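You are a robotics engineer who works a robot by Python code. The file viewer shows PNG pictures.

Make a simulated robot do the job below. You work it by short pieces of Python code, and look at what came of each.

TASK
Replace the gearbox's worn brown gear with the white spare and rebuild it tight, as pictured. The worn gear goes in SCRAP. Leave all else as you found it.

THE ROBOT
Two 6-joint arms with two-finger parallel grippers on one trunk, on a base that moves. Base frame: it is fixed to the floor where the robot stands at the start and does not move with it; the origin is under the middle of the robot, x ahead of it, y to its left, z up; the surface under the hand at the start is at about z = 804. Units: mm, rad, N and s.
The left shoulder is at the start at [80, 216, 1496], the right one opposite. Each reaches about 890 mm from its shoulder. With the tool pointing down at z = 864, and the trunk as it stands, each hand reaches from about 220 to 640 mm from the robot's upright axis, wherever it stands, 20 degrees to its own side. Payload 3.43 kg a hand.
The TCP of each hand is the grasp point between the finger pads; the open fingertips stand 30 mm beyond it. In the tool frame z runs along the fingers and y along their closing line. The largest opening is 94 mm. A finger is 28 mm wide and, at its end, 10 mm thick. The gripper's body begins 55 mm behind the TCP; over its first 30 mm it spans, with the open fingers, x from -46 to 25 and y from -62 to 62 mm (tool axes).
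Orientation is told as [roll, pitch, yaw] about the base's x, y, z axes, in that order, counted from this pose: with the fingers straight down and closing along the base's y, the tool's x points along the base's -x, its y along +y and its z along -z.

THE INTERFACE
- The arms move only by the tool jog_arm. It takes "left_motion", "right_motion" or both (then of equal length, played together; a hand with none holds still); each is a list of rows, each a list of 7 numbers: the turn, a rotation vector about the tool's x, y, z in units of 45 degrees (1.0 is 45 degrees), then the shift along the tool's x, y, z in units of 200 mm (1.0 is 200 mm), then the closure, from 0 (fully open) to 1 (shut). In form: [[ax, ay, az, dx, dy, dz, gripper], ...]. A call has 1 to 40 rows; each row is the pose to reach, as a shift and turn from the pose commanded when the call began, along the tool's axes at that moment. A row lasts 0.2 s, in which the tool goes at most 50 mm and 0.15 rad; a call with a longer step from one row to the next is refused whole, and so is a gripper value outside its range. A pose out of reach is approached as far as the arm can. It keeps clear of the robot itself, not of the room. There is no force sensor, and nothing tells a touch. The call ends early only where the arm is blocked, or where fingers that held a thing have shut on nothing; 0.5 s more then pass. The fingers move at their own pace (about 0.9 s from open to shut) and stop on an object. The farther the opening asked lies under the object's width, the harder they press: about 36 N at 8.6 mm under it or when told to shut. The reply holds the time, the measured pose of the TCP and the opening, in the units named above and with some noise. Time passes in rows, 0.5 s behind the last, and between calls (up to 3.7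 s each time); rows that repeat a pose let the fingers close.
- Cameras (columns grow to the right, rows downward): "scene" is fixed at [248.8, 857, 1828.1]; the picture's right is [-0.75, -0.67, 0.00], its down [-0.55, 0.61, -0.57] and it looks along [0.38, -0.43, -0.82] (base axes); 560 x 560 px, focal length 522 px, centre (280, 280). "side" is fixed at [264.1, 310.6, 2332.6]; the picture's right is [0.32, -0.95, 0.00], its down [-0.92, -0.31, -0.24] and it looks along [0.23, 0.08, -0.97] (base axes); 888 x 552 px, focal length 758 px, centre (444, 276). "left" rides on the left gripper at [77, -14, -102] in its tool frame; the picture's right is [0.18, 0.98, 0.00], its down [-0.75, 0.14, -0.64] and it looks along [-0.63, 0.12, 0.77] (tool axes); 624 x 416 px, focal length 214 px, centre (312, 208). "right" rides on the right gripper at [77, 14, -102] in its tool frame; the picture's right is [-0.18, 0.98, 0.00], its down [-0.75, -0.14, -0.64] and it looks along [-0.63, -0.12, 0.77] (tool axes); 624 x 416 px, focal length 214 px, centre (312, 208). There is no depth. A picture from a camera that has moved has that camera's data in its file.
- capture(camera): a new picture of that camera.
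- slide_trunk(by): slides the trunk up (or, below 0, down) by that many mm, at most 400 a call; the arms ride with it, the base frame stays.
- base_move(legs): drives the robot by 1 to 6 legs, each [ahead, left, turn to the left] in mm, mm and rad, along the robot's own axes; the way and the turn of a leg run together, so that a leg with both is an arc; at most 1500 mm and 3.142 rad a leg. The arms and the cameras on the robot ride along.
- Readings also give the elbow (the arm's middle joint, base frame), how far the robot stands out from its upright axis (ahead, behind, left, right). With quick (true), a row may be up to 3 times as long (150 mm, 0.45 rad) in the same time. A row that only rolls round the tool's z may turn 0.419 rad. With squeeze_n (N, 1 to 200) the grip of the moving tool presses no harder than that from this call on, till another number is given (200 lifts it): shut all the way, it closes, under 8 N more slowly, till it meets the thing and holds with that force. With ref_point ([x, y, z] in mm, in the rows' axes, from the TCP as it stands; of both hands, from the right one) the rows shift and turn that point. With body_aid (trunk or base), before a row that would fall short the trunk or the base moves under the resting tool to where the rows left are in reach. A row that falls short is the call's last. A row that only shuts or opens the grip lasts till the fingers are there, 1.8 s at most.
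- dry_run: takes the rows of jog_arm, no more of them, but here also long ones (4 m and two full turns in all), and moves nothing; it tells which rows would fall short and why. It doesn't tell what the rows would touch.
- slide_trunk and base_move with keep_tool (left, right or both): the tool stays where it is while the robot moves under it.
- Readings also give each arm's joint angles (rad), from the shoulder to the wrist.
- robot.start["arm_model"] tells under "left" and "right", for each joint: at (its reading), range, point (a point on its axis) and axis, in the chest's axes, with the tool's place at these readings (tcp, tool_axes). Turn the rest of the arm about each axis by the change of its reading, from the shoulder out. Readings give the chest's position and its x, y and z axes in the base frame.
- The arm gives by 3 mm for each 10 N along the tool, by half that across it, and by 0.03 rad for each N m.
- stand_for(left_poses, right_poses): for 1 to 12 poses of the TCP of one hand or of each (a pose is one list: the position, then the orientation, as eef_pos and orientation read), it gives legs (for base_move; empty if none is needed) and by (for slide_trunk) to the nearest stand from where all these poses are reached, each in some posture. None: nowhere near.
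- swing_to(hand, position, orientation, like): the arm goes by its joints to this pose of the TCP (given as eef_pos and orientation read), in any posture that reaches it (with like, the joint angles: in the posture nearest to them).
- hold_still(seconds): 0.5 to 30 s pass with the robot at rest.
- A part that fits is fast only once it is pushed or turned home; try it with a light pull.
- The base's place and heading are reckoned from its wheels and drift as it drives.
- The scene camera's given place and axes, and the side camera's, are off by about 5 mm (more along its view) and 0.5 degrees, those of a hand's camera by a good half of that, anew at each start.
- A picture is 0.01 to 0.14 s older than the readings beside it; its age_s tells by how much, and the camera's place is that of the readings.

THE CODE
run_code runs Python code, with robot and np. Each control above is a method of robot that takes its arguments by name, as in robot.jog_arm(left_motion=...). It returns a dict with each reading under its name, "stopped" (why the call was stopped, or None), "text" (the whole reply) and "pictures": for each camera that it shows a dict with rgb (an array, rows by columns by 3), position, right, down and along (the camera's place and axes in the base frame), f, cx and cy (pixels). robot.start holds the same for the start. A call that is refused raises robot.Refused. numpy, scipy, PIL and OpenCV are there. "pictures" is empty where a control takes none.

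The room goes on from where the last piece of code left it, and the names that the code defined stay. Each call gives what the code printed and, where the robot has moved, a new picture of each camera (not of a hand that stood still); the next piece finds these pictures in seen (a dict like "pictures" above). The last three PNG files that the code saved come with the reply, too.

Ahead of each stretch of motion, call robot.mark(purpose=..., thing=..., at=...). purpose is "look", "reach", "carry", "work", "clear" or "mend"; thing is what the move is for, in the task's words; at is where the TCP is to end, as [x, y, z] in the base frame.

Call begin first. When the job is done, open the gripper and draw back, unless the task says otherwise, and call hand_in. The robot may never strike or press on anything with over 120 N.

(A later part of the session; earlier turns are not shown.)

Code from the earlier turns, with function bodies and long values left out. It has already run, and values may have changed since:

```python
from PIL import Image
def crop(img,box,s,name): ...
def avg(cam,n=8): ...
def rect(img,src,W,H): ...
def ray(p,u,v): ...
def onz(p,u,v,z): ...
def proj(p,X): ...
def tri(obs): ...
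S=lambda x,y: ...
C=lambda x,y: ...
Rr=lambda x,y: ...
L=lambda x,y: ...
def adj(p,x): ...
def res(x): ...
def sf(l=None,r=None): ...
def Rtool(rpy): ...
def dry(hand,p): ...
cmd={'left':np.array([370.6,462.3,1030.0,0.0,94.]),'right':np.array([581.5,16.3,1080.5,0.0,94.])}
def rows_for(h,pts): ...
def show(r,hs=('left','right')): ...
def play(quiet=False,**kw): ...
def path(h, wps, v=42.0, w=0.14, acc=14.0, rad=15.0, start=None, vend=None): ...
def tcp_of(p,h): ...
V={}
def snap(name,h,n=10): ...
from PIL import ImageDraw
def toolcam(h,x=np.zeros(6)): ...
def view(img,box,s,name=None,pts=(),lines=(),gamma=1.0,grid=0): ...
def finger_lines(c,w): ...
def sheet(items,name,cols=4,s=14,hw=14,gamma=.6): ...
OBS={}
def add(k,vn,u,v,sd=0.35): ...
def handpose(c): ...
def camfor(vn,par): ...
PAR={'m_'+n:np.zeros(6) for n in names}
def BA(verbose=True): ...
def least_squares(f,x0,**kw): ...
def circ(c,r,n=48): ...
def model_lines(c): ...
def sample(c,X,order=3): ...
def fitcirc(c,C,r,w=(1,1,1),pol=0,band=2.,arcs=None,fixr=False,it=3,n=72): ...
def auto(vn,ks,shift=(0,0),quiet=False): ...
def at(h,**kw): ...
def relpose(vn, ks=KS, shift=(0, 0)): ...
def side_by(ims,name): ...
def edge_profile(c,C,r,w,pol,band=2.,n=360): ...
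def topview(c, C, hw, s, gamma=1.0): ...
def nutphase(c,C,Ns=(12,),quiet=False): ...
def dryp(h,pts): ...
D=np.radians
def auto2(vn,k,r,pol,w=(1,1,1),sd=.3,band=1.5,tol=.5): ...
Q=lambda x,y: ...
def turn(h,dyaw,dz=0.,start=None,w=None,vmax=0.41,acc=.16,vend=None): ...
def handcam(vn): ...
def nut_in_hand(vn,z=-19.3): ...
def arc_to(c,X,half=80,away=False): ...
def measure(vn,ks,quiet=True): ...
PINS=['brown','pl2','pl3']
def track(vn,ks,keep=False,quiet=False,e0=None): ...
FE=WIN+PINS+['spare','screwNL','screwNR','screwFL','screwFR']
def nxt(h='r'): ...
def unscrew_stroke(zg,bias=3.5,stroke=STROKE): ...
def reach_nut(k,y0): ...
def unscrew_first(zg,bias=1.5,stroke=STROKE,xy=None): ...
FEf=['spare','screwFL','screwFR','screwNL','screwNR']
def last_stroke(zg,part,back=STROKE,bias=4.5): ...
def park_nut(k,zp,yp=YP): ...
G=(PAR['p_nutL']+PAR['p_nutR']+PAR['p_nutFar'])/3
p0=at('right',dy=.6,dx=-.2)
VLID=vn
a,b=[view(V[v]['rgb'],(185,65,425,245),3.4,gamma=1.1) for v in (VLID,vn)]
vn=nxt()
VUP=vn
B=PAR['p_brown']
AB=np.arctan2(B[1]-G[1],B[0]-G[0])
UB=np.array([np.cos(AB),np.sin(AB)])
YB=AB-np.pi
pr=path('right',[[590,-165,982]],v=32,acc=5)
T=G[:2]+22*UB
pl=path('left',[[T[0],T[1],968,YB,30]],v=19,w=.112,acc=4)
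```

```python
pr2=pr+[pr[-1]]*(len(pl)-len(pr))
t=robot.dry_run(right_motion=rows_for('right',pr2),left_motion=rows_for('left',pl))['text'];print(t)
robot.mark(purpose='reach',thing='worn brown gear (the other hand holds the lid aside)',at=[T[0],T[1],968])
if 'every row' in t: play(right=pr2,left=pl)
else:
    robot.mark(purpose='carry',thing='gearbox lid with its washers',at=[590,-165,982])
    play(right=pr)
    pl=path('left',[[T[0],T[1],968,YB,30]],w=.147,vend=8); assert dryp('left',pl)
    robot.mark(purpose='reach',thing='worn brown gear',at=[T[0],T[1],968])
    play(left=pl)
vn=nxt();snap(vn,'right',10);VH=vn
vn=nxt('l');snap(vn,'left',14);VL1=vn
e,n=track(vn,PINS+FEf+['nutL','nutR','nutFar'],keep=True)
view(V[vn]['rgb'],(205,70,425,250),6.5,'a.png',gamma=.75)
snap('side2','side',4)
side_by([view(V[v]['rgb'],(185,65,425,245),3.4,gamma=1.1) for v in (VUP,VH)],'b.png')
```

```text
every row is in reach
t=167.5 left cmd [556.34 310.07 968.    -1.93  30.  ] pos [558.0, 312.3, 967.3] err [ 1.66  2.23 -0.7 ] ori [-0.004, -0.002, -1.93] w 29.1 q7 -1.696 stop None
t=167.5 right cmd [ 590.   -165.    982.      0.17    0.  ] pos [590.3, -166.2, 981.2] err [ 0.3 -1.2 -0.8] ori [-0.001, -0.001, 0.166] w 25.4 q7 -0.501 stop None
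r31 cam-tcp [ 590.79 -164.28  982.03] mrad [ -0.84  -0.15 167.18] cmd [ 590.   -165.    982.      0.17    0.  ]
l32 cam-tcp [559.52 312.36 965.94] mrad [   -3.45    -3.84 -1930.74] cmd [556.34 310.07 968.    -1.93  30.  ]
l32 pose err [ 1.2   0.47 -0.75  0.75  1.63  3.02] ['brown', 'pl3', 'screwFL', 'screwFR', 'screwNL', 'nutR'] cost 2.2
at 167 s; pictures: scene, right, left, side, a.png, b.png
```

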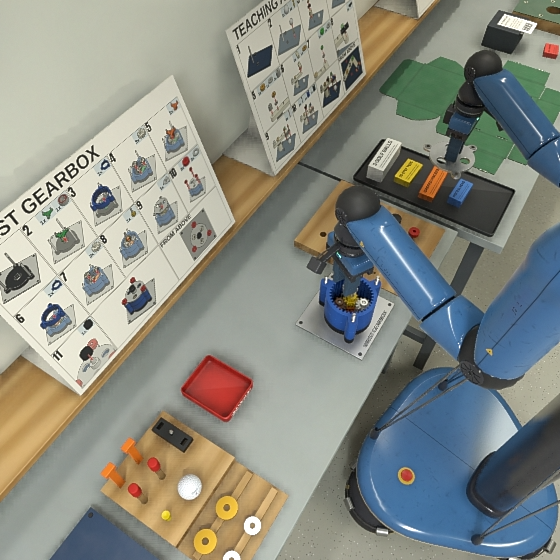

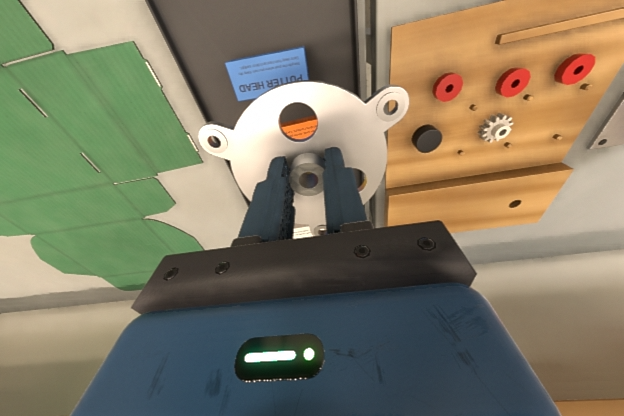

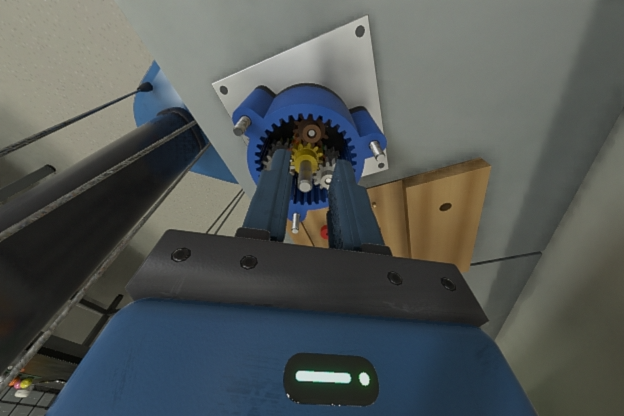

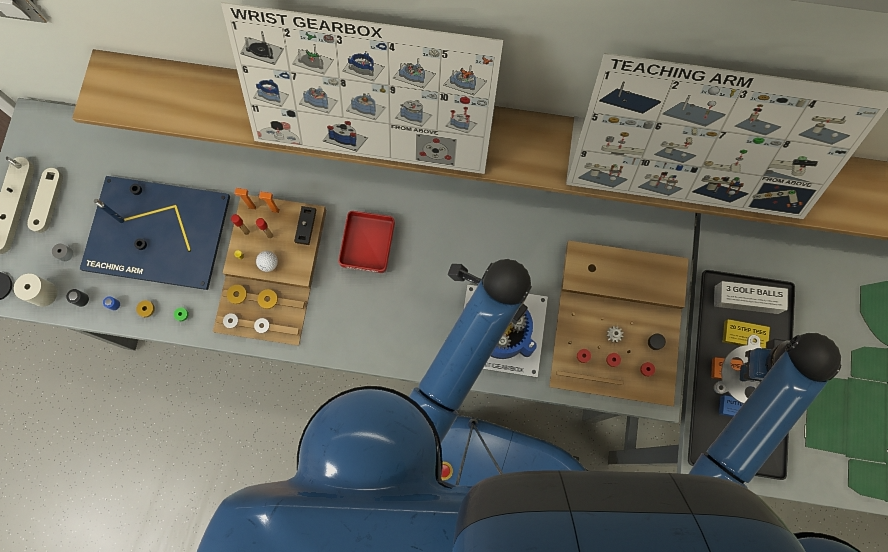

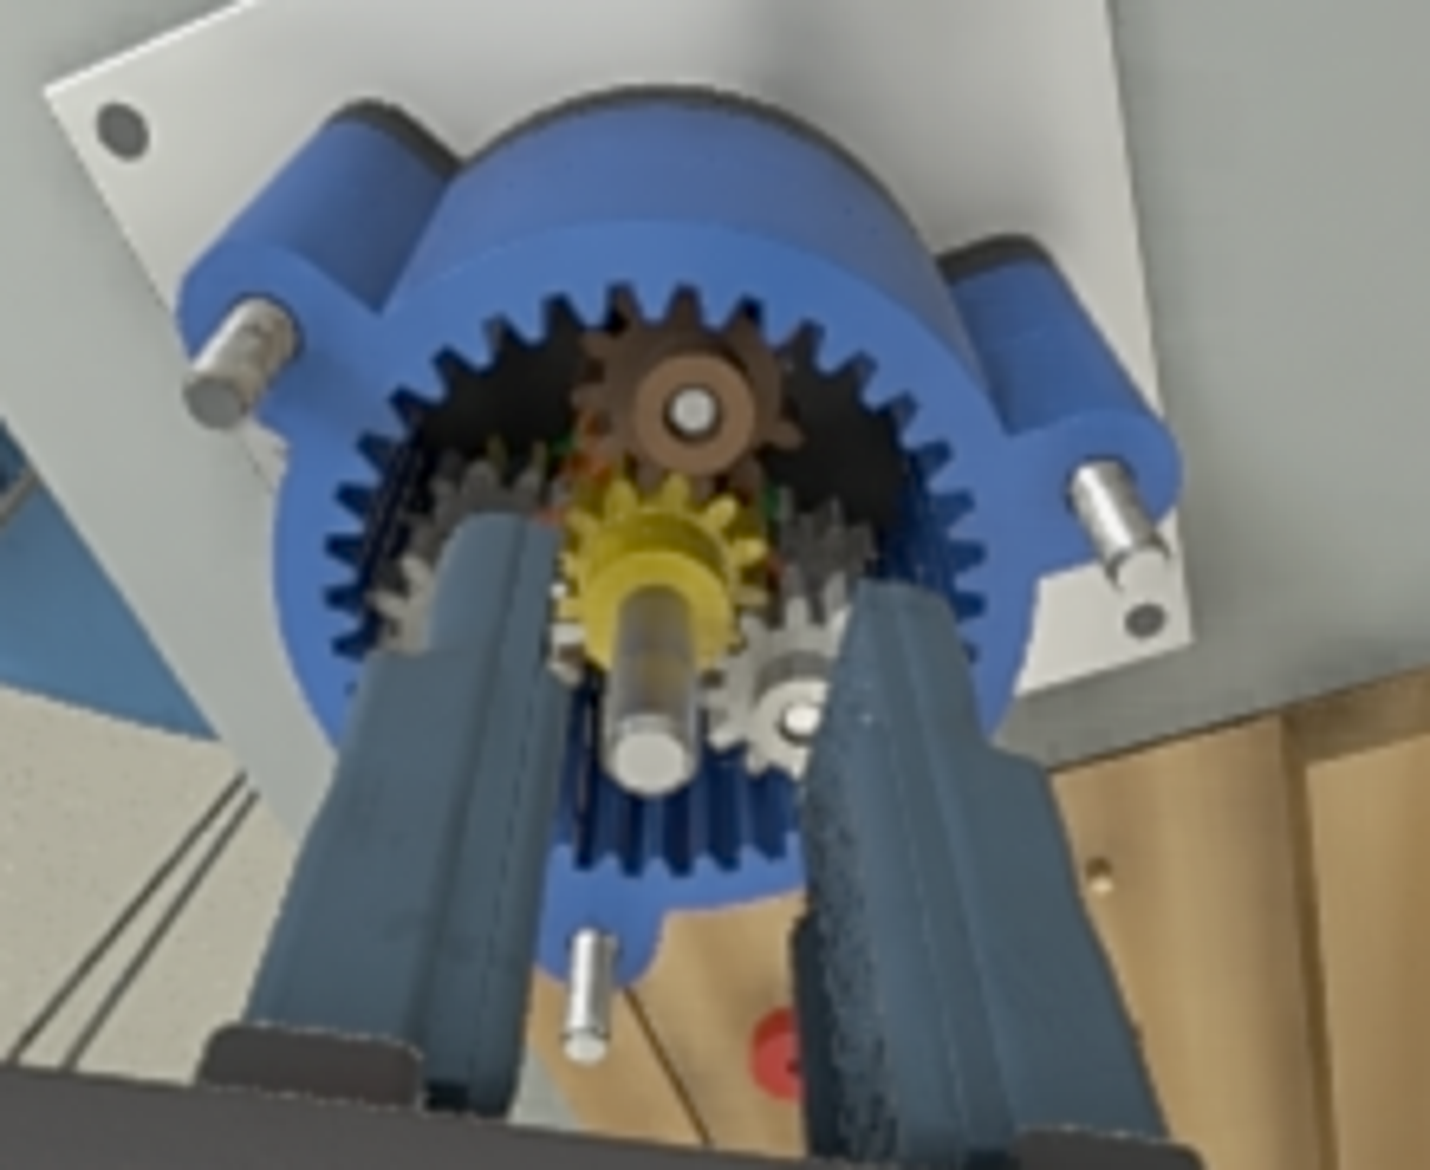

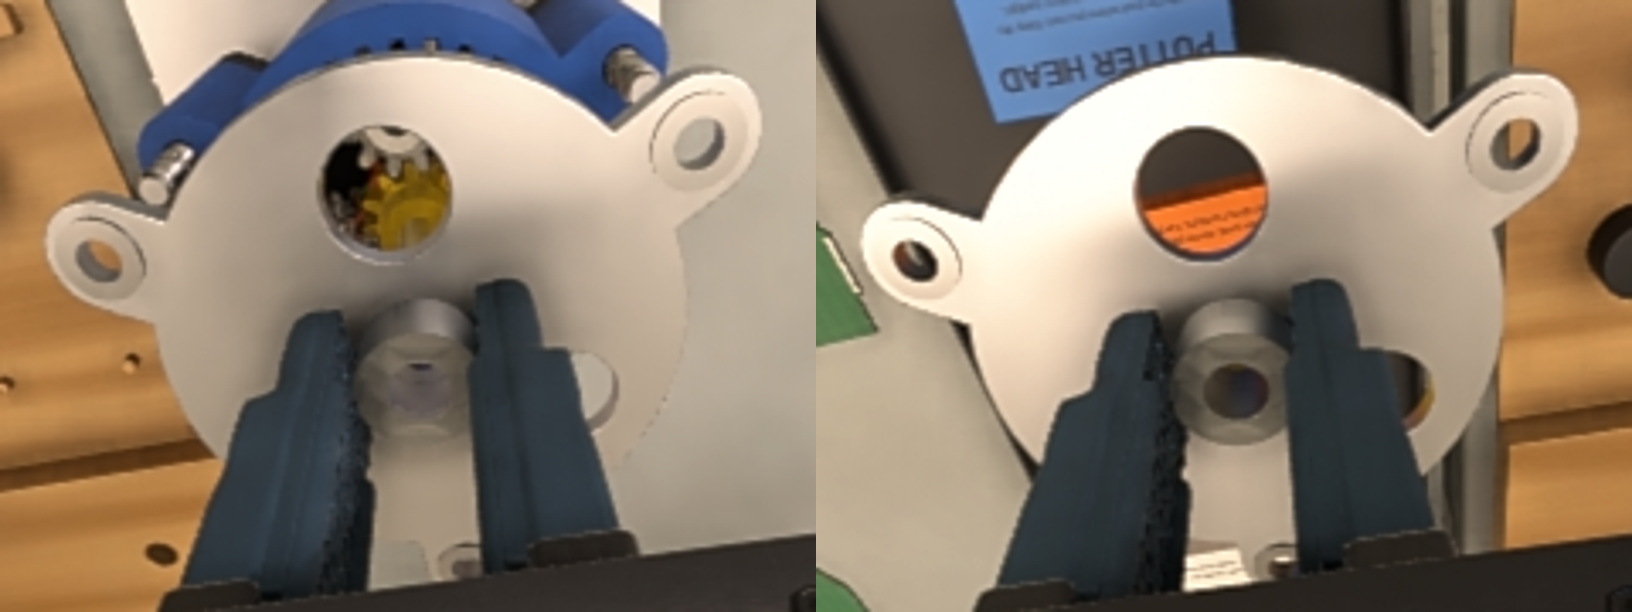

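```python
for (k,vn),o in list(OBS.items()):
    if vn in('r27','r28') and k=='pl2': OBS.pop((k,vn))
BA(['m_l','m_r','loff','tilt','p_n','p_br','p_pl','p_sp','e_l'])
G=(PAR['p_nutL']+PAR['p_nutR']+PAR['p_nutFar'])/3;B=PAR['p_brown']
c=camfor(VL1,PAR)
def zfit(c,C,r,z0,**kw):
    # height at which the fitted circle is centred on C
    o=fitcirc(c,[C[0],C[1],z0],r,**kw); d=o[0]-c['position']; t=((np.array(C[:2])-c['position'][:2])@d[:2])/(d[:2]@d[:2])
    X=c['position']+t*d; return X[2],o[1]*t,X[:2]-C[:2],o[3]
print('brown hub',zfit(c,B,8,882,w=(1,0,0),pol=-1))
print('sun hub',zfit(c,G,11,882,w=(1,1,-2),pol=-1,band=3,arcs=[(170,230),(270,330)]),zfit(c,G,11,882,w=(1,1,0),pol=-1,band=2,arcs=[(0,140)]))
print('shaft top',zfit(c,G,4.8,922,pol=-1,band=2))
def tv(c,C,hw,s,gamma,lines=()):
    im=topview(c,C,hw,s,gamma);d=ImageDraw.Draw(im)
    for l in lines: d.line([((C[1]+hw-q[1])*s,(C[0]+hw-q[0])*s) for q in l],fill=(0,255,0))
    return im
def frect(T,yaw,w,th=10):
    u=np.array([np.cos(yaw),np.sin(yaw)]);v=np.array([-u[1],u[0]])
    return [[T[:2]+a*u+s*b*v for a,b in[(14,w/2),(14,w/2+th),(-14,w/2+th),(-14,w/2),(14,w/2)]] for s in(1,-1)]
tv(c,[G[0],G[1],888.7],60,11,.7,[circ(G,55),circ(G,42.5),circ(G,48.1),circ(G,11),circ(G,6),circ(B,8)]+frect(G[:2]+22*UB,YB,20)).save('a.png')
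tv(c,[B[0],B[1],874],25,22,.55,[circ(B,17.5),circ(B,8)]).save('b.png')
```

```text
cost 79.13116502586486 502 211
m_left [ 0.33 -1.04  2.26 -3.78  0.27 -1.1 ] +- [0.16 0.36 0.49 1.39 1.15 1.04]
m_right [ 2.61  1.34 -0.18 -4.23  1.1   1.68] +- [0.16 0.35 0.48 1.07 1.05 0.99]
loff [ 0.82  0.33 -0.31] +- [0.42 0.47 0.43]
tilt_left [0.29 0.96 0.17] +- [1.57 1.58 1.58]
tilt_right [-1.89  1.15 -3.19] +- [1.1  1.24 1.41]
p_nutFar [611.58 300.07 912.29] +- [0.25 0.21 0.57]
p_nutR [526.12 229.83 912.26] +- [0.16 0.17 0.56]
p_nutL [508.03 338.97 912.31] +- [0.18 0.2  0.56]
p_spare [615.79  69.47 825.07] +- [0.25 0.25 0.62]
p_brown [559.05 317.34 882.29] +- [0.2  0.19 0.59]
p_pl2 [519.04 284.53 882.33] +- [0.2  0.17 0.59]
p_pl3 [567.55 266.28 882.29] +- [0.18 0.17 0.59]
e_left0 [ 0.1   0.03  0.24 -0.2  -0.15  1.2 ] +- [0.33 0.33 0.32 0.89 0.94 1.53]
e_l1 [-0.08 -0.09  0.03 -0.24  0.13 -0.93] +- [0.33 0.33 0.34 0.94 0.97 1.75]
e_l32 [ 0.18  0.13 -0.07  0.31  0.11  1.1 ] +- [0.32 0.32 0.32 0.96 0.95 1.63]
brown hub (np.float64(883.9507614141977), np.float64(8.043710931465396), array([ 0.07, -0.01]), np.float64(0.9583333333333334))
sun hub (np.float64(888.5038359412628), np.float64(10.375025944368515), array([-0.15,  0.04]), np.float64(0.8333333333333334)) (np.float64(885.998894989041), np.float64(10.733175055967301), array([ 0.18, -0.04]), np.float64(1.0))
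shaft top (np.float64(922.9311446326174), np.float64(4.652732279117135), array([ 0.12, -0.03]), np.float64(0.8472222222222222))
at 167 s; pictures: a.png, b.png
```

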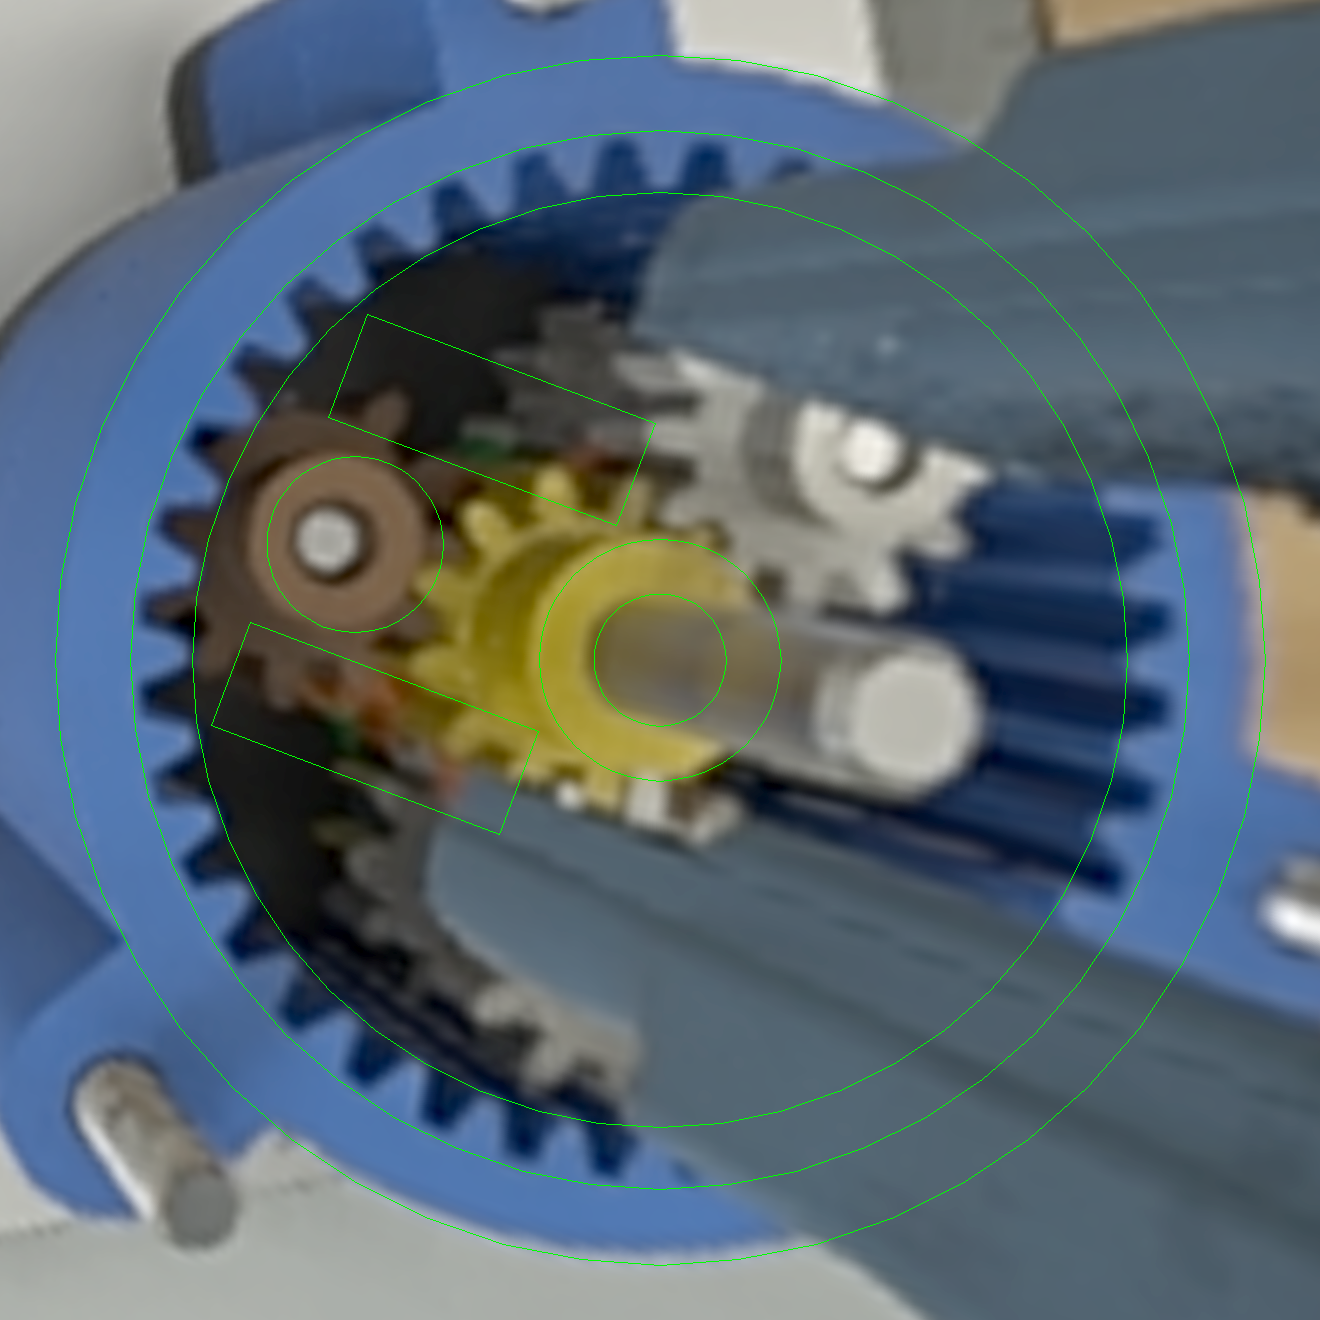

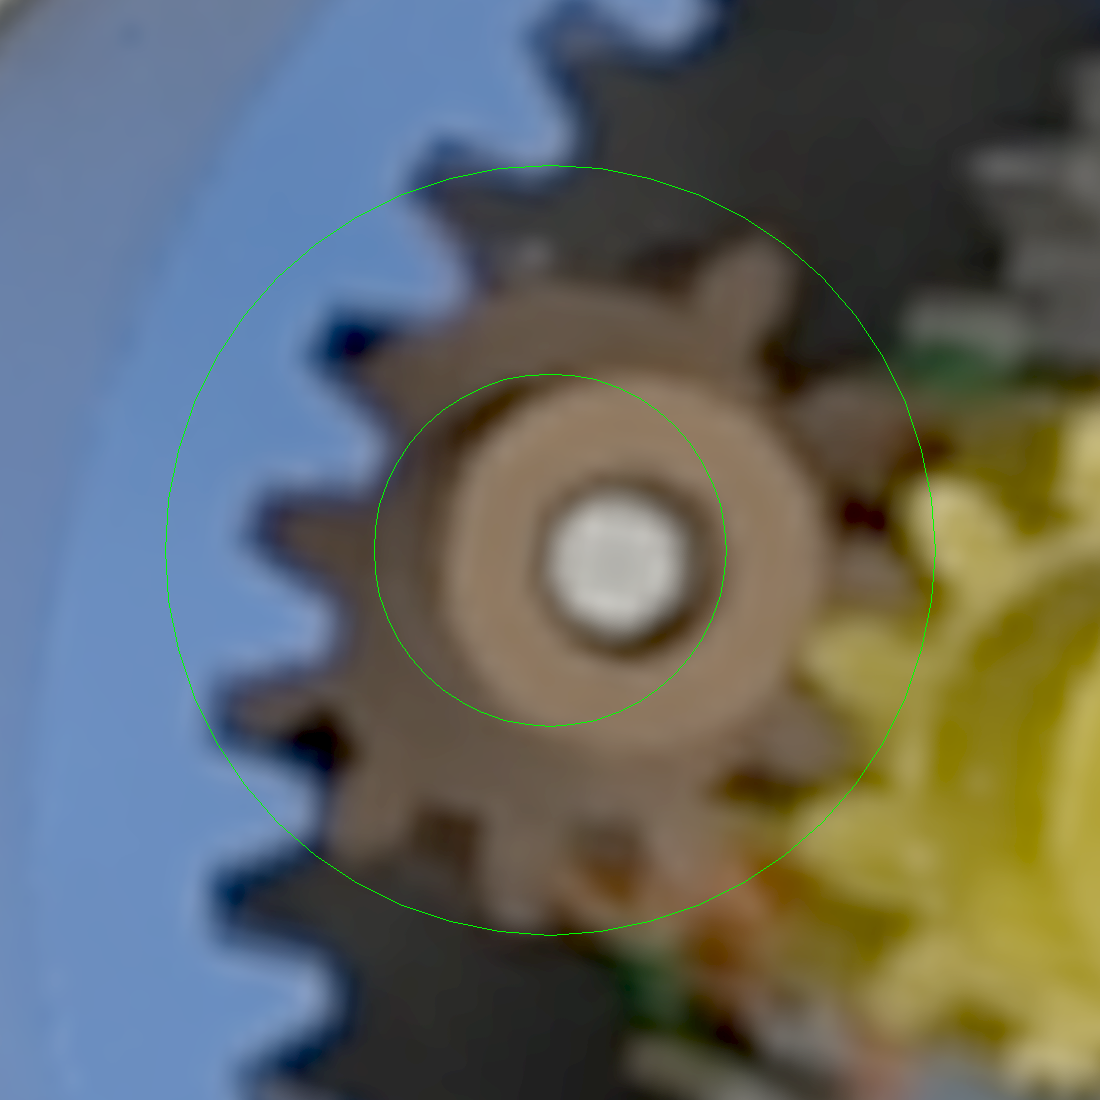

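```python
def polar(c,C,r0,r1,s=12,gamma=.7,a0=0):
    a=D(a0+np.arange(0,360,.25)); rr=np.arange(r1,r0,-1/s)
    X=np.stack([C[0]+np.outer(rr,np.cos(a)),C[1]+np.outer(rr,np.sin(a)),np.full((len(rr),len(a)),C[2])],-1)
    im=Image.fromarray((255*(np.clip(sample(c,X),0,255)/255)**gamma).astype(np.uint8));d=ImageDraw.Draw(im)
    for k in range(0,360,30): d.line([k*4,0,k*4,8],fill=(0,255,0));d.text((k*4+2,8),str(k+a0),fill=(0,255,0))
    return im
def phase(c,C,rr,N,arcs,w=(1,1,1)):
    out=[]
    for lo,hi in arcs:
        a=D(np.arange(lo,hi,.25));rr=np.array(rr,float)
        X=np.stack([C[0]+np.outer(rr,np.cos(a)),C[1]+np.outer(rr,np.sin(a)),np.full((len(rr),len(a)),C[2])],-1)
        I=(sample(c,X)@np.array(w,float)).mean(0);I=I-np.polyval(np.polyfit(a,I,1),a)
        z=(I*np.exp(1j*N*a)).mean();out.append((round(float(np.degrees(np.angle(z))/N%(360/N)),2),round(float(abs(z)),1)))
    return out
def stack(ims,name):
    o=Image.new('RGB',(max(i.width for i in ims),sum(i.height+4 for i in ims)));y=0
    for i in ims:o.paste(i,(0,y));y+=i.height+4
    o.save(name)
print('ring teeth',phase(c,[G[0],G[1],888.7],[44,45],36,[(0,40),(40,100),(100,140),(230,270)],w=(0,0,1)))
SP=PAR['p_spare'];c5=camfor('r5',PAR);c6=camfor('r6',PAR);c10=camfor('r10',PAR)
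for dz in (7,8,9,10):
    print(dz,[phase(cc,SP-[0,0,dz],[14.5,15.5],12,[(-90,0),(90,180),(180,270)],w=(0,0,1)) for cc in (c5,c6)])
for z in (875,876,877,878,879,880):
    print(z,'sun',phase(c,[G[0],G[1],z],[14.5,15.5],12,[(-20,40),(40,100),(90,150)],w=(1,1,0)),'brown',phase(c,[B[0],B[1],z],[14,15],12,[(130,220),(270,360)],w=(0,0,1)))
stack([polar(c,[G[0],G[1],888.7],39,50),polar(c,[G[0],G[1],877],9,20),polar(c,[B[0],B[1],876],9,20,gamma=.5),polar(c5,SP-[0,0,8],9,20),polar(c6,SP-[0,0,8],9,20),polar(c,PAR['p_pl3']-[0,0,6.3],9,20)],'a.png')
side_by([tv(c5,SP-[0,0,8],22,16,.9,[circ(SP,17.2),circ(SP,8)]),tv(c,[G[0],G[1],877],22,16,.8,[circ(G,17.2),circ(G,10.7)])],'b.png')
```

```text
ring teeth [(9.61, 20.8), (9.37, 33.4), (9.18, 30.1), (9.02, 24.6)]
7 [[(22.65, 23.5), (3.18, 30.6), (27.89, 30.4)], [(21.92, 19.7), (4.3, 26.6), (28.13, 26.9)]]
8 [[(25.14, 25.3), (1.07, 33.0), (27.68, 33.4)], [(25.05, 22.1), (1.73, 29.7), (28.05, 30.8)]]
9 [[(27.34, 27.1), (29.04, 33.4), (27.43, 34.0)], [(27.66, 24.7), (29.3, 30.8), (27.92, 32.4)]]
10 [[(29.36, 27.9), (27.03, 33.0), (27.23, 32.2)], [(0.02, 25.9), (26.93, 30.4), (27.72, 30.4)]]
875 sun [(10.86, 47.9), (9.4, 36.1), (9.58, 23.8)] brown [(23.39, 6.8), (24.22, 4.9)]
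876 sun [(12.49, 46.5), (9.85, 34.6), (7.8, 21.4)] brown [(22.31, 7.0), (25.21, 4.6)]
877 sun [(14.26, 44.1), (10.34, 31.6), (5.74, 19.7)] brown [(21.17, 6.9), (26.54, 4.3)]
878 sun [(16.25, 41.6), (10.86, 27.1), (3.66, 18.1)] brown [(19.9, 6.7), (28.49, 4.0)]
879 sun [(18.33, 40.0), (11.48, 20.8), (1.59, 16.1)] brown [(18.39, 6.4), (0.82, 4.1)]
880 sun [(20.29, 38.8), (12.55, 13.4), (29.43, 14.0)] brown [(16.66, 6.1), (2.77, 4.7)]
at 167 s; pictures: a.png, b.png
```

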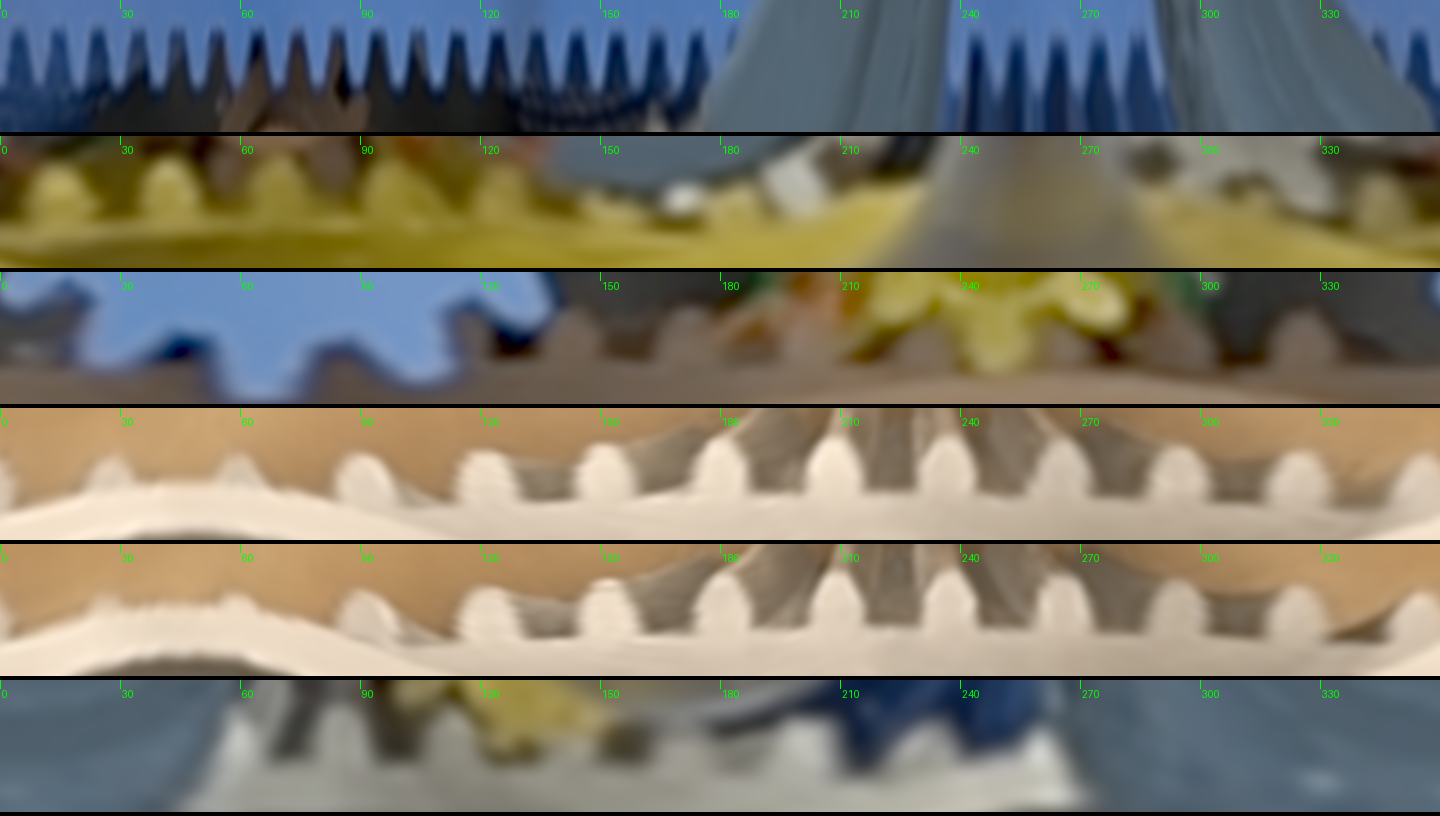

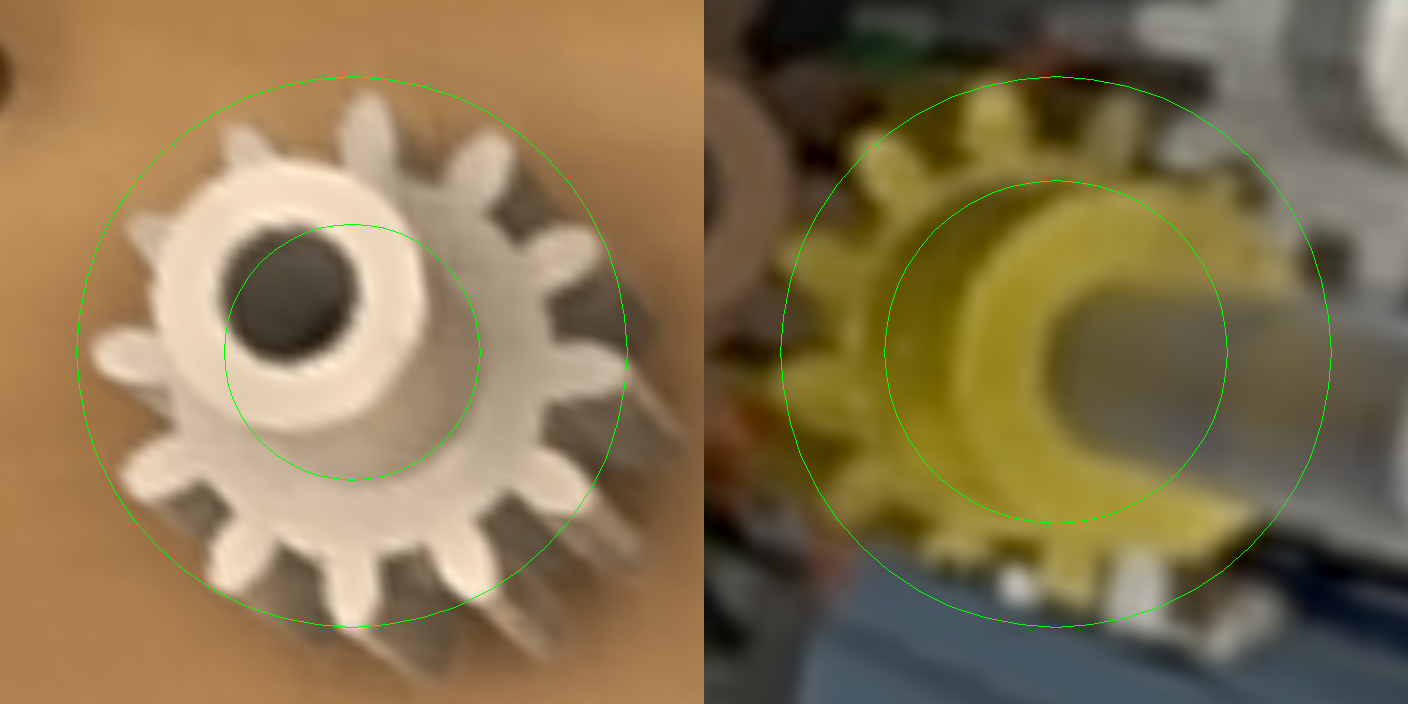

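```python
tc=toolcam('left',PAR['m_left'])
for x,y in [(559,521),(520,516),(460,520),(428,652),(372,653),(860,581),(945,592),(990,745),(1048,768)]:
    o,d=ray(tc,205+x/6.5,70+y/6.5);print((x,y),o+d*(13.55-o[0])/d[0])
def true_pose(vn):
    q=V[vn];h=q['hand'];e=q['e'];t=PAR['tilt_'+h]
    return np.r_[q['cmd'][:3]+e[:3]+(PAR['loff'] if h=='left' else 0),q['cmd'][3]+e[5]+t[2]],e[3:5]+t[:2]
AB=np.arctan2(B[1]-G[1],B[0]-G[0]);UB=np.array([np.cos(AB),np.sin(AB)]);VB=np.array([-UB[1],UB[0]]);YB=AB-np.pi
T=G[:2]+22.4*UB
off=PAR['loff']+PAR['e_'+VL1][:3]
robot.mark(purpose='reach',thing='worn brown gear',at=[T[0],T[1],907])
play(left=path('left',[[T[0]-off[0],T[1]-off[1],950,YB,20],[None,None,923]],v=16,acc=7,vend=4))
vn=nxt('l');snap(vn,'left',14)
FL=['brown','screwFL','screwFR','screwNL','nutL','nutFar']
e,n=track(vn,FL,keep=True)
def rel(vn):
    p,t=true_pose(vn); tip=p[:2]+30*np.array([-t[1],t[0]])
    print('true',p,'tip radial %.2f tang %.2f yawerr %.2f deg'%((tip-G[:2])@UB,(tip-G[:2])@VB,np.degrees(p[3]-YB))); return tip
rel(vn)
view(V[vn]['rgb'],(235,90,395,230),9,'a.png',gamma=.7)
```

```text
(559, 521) [ 13.55 -15.68  31.87]
(520, 516) [ 13.55 -19.58  31.45]
(460, 520) [ 13.55 -25.16  28.31]
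(428, 652) [ 13.55 -24.59   3.16]
(372, 653) [ 13.55 -28.97   1.59]
(860, 581) [13.55 15.46 30.27]
(945, 592) [13.55 24.64 31.16]
(990, 745) [13.55 24.76  2.92]
(1048, 768) [13.55 29.68  0.7 ]
t=169.4 left cmd [555.49 310.11 923.    -1.93  20.  ] pos [555.9, 311.3, 920.9] err [ 0.41  1.19 -2.1 ] ori [-0.004, -0.002, -1.93] w 19.8 q7 -1.696 stop None
l33 cam-tcp [556.96 311.47 921.85] mrad [   -4.52    -4.14 -1931.27] cmd [555.49 310.11 923.    -1.93  20.  ]
l33 pose err [-0.48  0.61 -0.39  0.27  1.53  2.14] ['brown', 'screwFL', 'screwNL', 'nutFar'] cost 2.4
true [555.83 311.05 922.3   -1.93] tip radial 22.60 tang 0.87 yawerr 0.13 deg
at 169 s; pictures: scene, left, side, a.png
```

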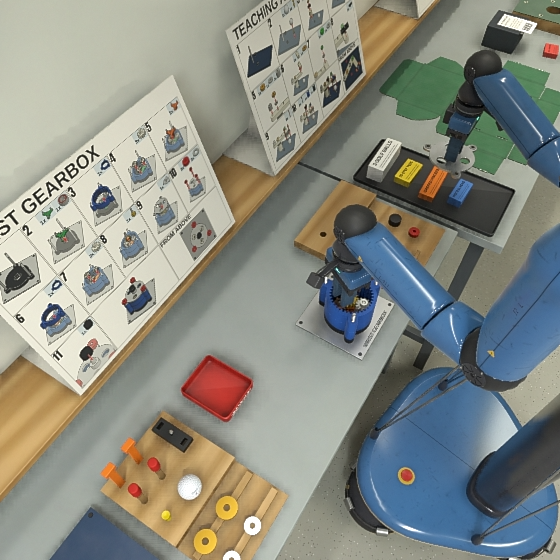

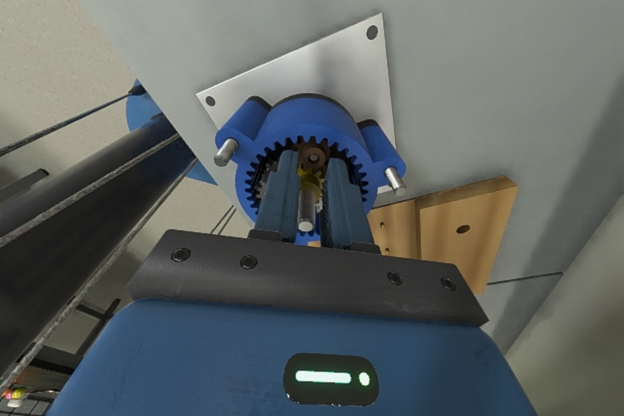

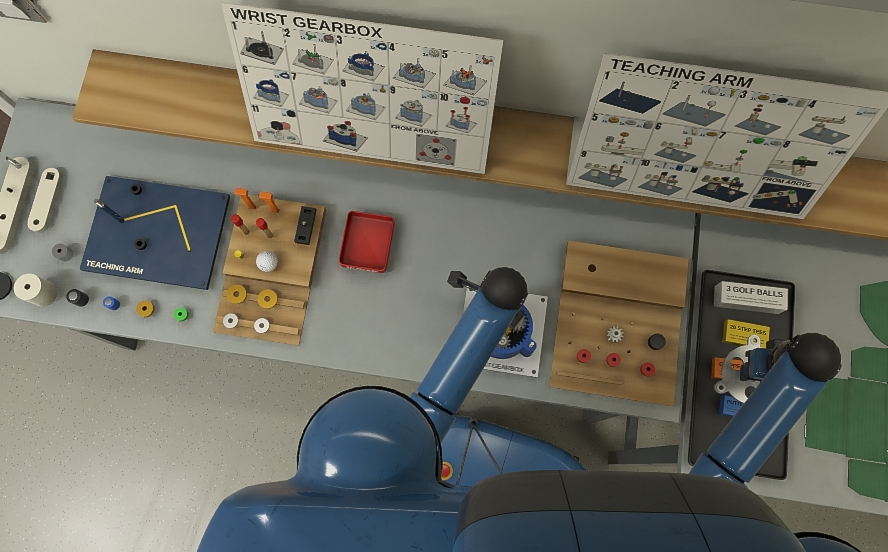

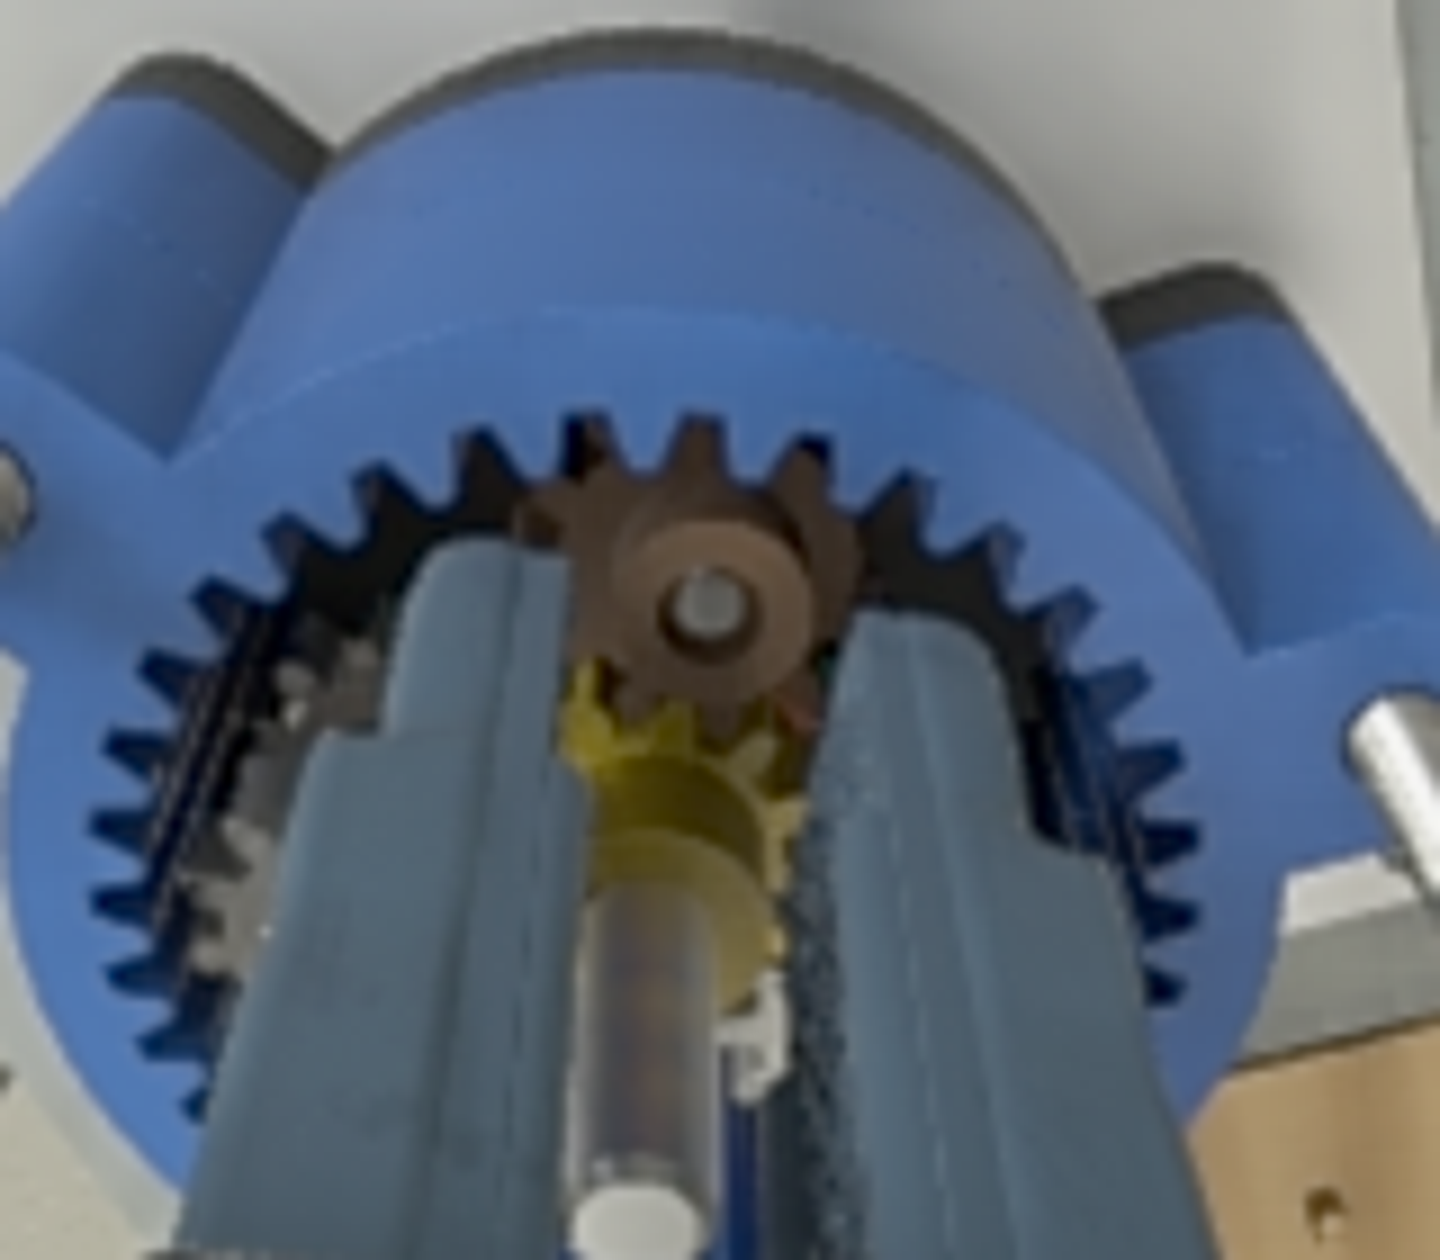

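```python
d=-.87*VB-.2*UB
play(left=[at('left',dx=d[0],dy=d[1],z=z) for z in (921,917,913,909.5,907.3)])
vn=nxt('l');snap(vn,'left',14);e,n=track(vn,FL,keep=True);rel(vn)
view(V[vn]['rgb'],(235,90,395,230),7,'a.png',gamma=.7)
```

```text
t=170.9 left cmd [556.23 309.61 907.3   -1.93  20.  ] pos [557.6, 311.7, 908.3] err [1.37 2.09 1.  ] ori [-0.004, -0.002, -1.93] w 19.8 q7 -1.696 stop None
l34 cam-tcp [559.52 312.75 907.35] mrad [   -3.03    -3.79 -1931.32] cmd [556.23 309.61 907.3   -1.93  20.  ]
l34 pose err [-0.42  0.68  1.13  1.01  0.4   1.15] ['brown', 'screwFL', 'screwNL'] cost 1.0
true [556.64 310.63 908.12  -1.93] tip radial 22.52 tang -0.07 yawerr 0.08 deg
at 171 s; pictures: scene, left, side, a.png
```

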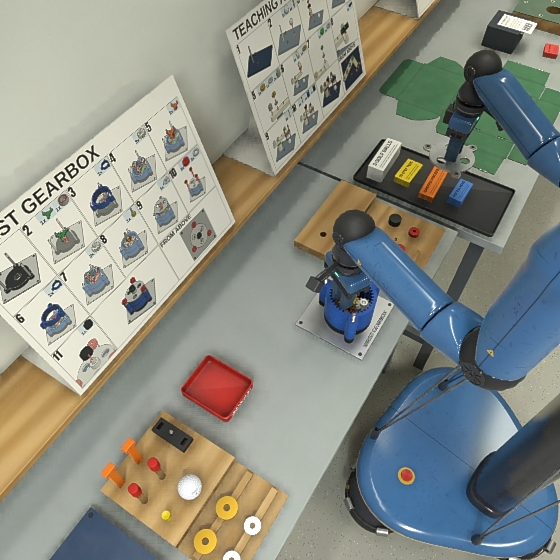

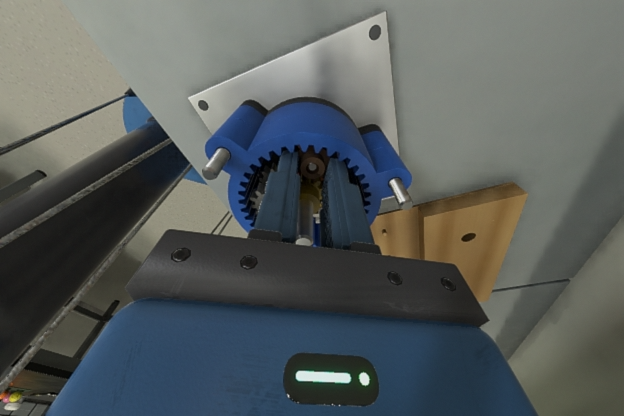

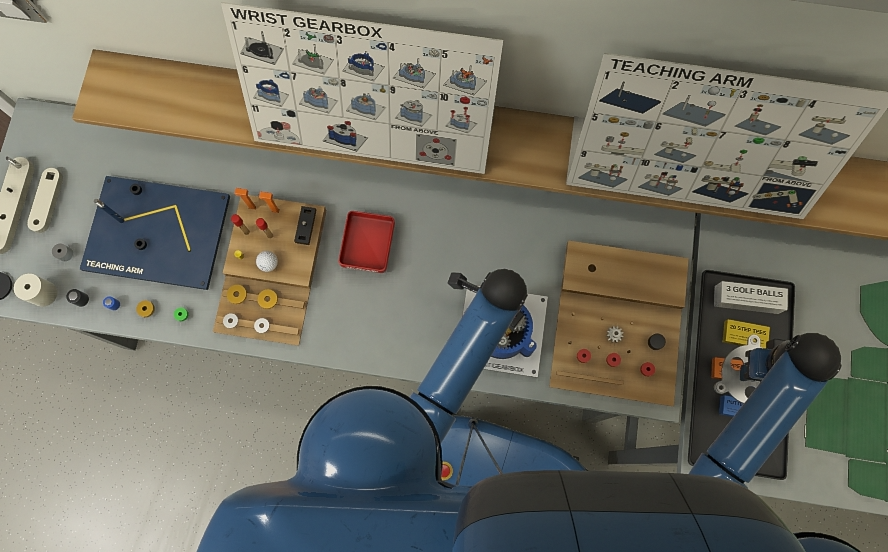

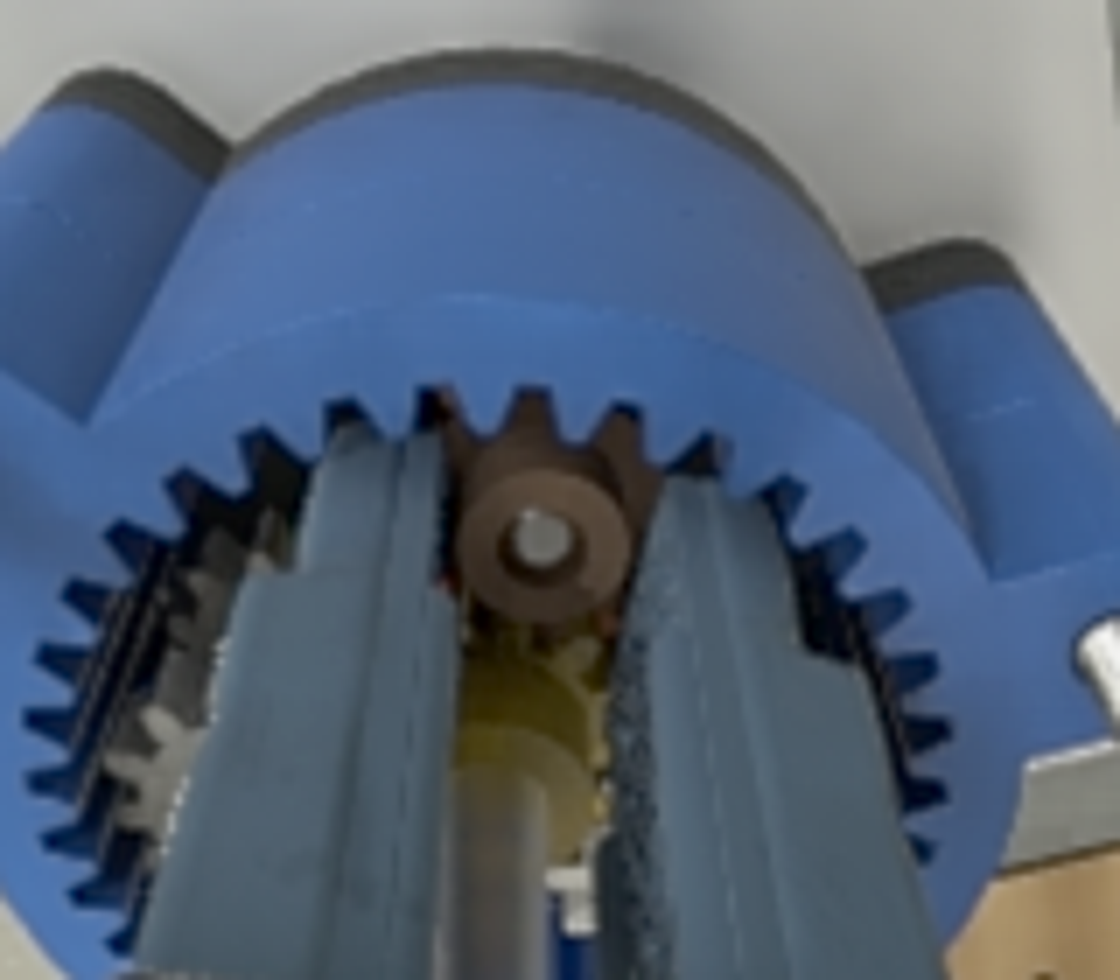

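```python
robot.mark(purpose='carry',thing='worn brown gear',at=[622,610,852])
p0=at('left',dz=-1.5)
play(left=[p0,np.r_[p0[:4],0]]);BR_GRASP=cmd['left'].copy()
vn=nxt('l');snap(vn,'left',14);e,n=track(vn,FL,keep=True);rel(vn);VB0=vn
play(left=[at('left',dz=d) for d in (1.5,4,7,10)])
vn=nxt('l');snap(vn,'left',14);e,n=track(vn,FL[1:],keep=True);rel(vn)
side_by([view(V[v]['rgb'],(255,110,375,250),6.5,gamma=.7) for v in (VB0,vn)],'a.png')
```

```text
t=171.6 left cmd [556.23 309.61 905.8   -1.93   0.  ] pos [558.0, 311.7, 905.4] err [ 1.77  2.09 -0.4 ] ori [-0.006, -0.002, -1.93] w 15.0 q7 -1.696 stop None
l35 cam-tcp [559.39 312.03 905.72] mrad [   -4.17    -2.26 -1929.65] cmd [556.23 309.61 905.8   -1.93   0.  ]
l35 pose err [ 0.13  0.69  0.69 -0.5   1.35  1.46] ['screwFL', 'screwNL', 'nutFar'] cost 0.6
true [557.18 310.64 906.18  -1.93] tip radial 22.67 tang -0.56 yawerr 0.09 deg
t=172.9 left cmd [556.23 309.61 915.8   -1.93   0.  ] pos [558.1, 311.2, 914.6] err [ 1.87  1.59 -1.2 ] ori [-0.004, 0.0, -1.93] w 15.0 q7 -1.695 stop None
l36 cam-tcp [558.18 310.97 915.01] mrad [   -4.42    -2.26 -1931.98] cmd [556.23 309.61 915.8   -1.93   0.  ]
l36 pose err [ 0.21  0.38 -0.1  -0.81  1.85  1.44] ['screwFL', 'screwNL', 'nutFar'] cost 1.0
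true [557.27 310.32 915.39  -1.93] tip radial 22.39 tang -0.74 yawerr 0.09 deg
at 173 s; pictures: scene, left, side, a.png
```

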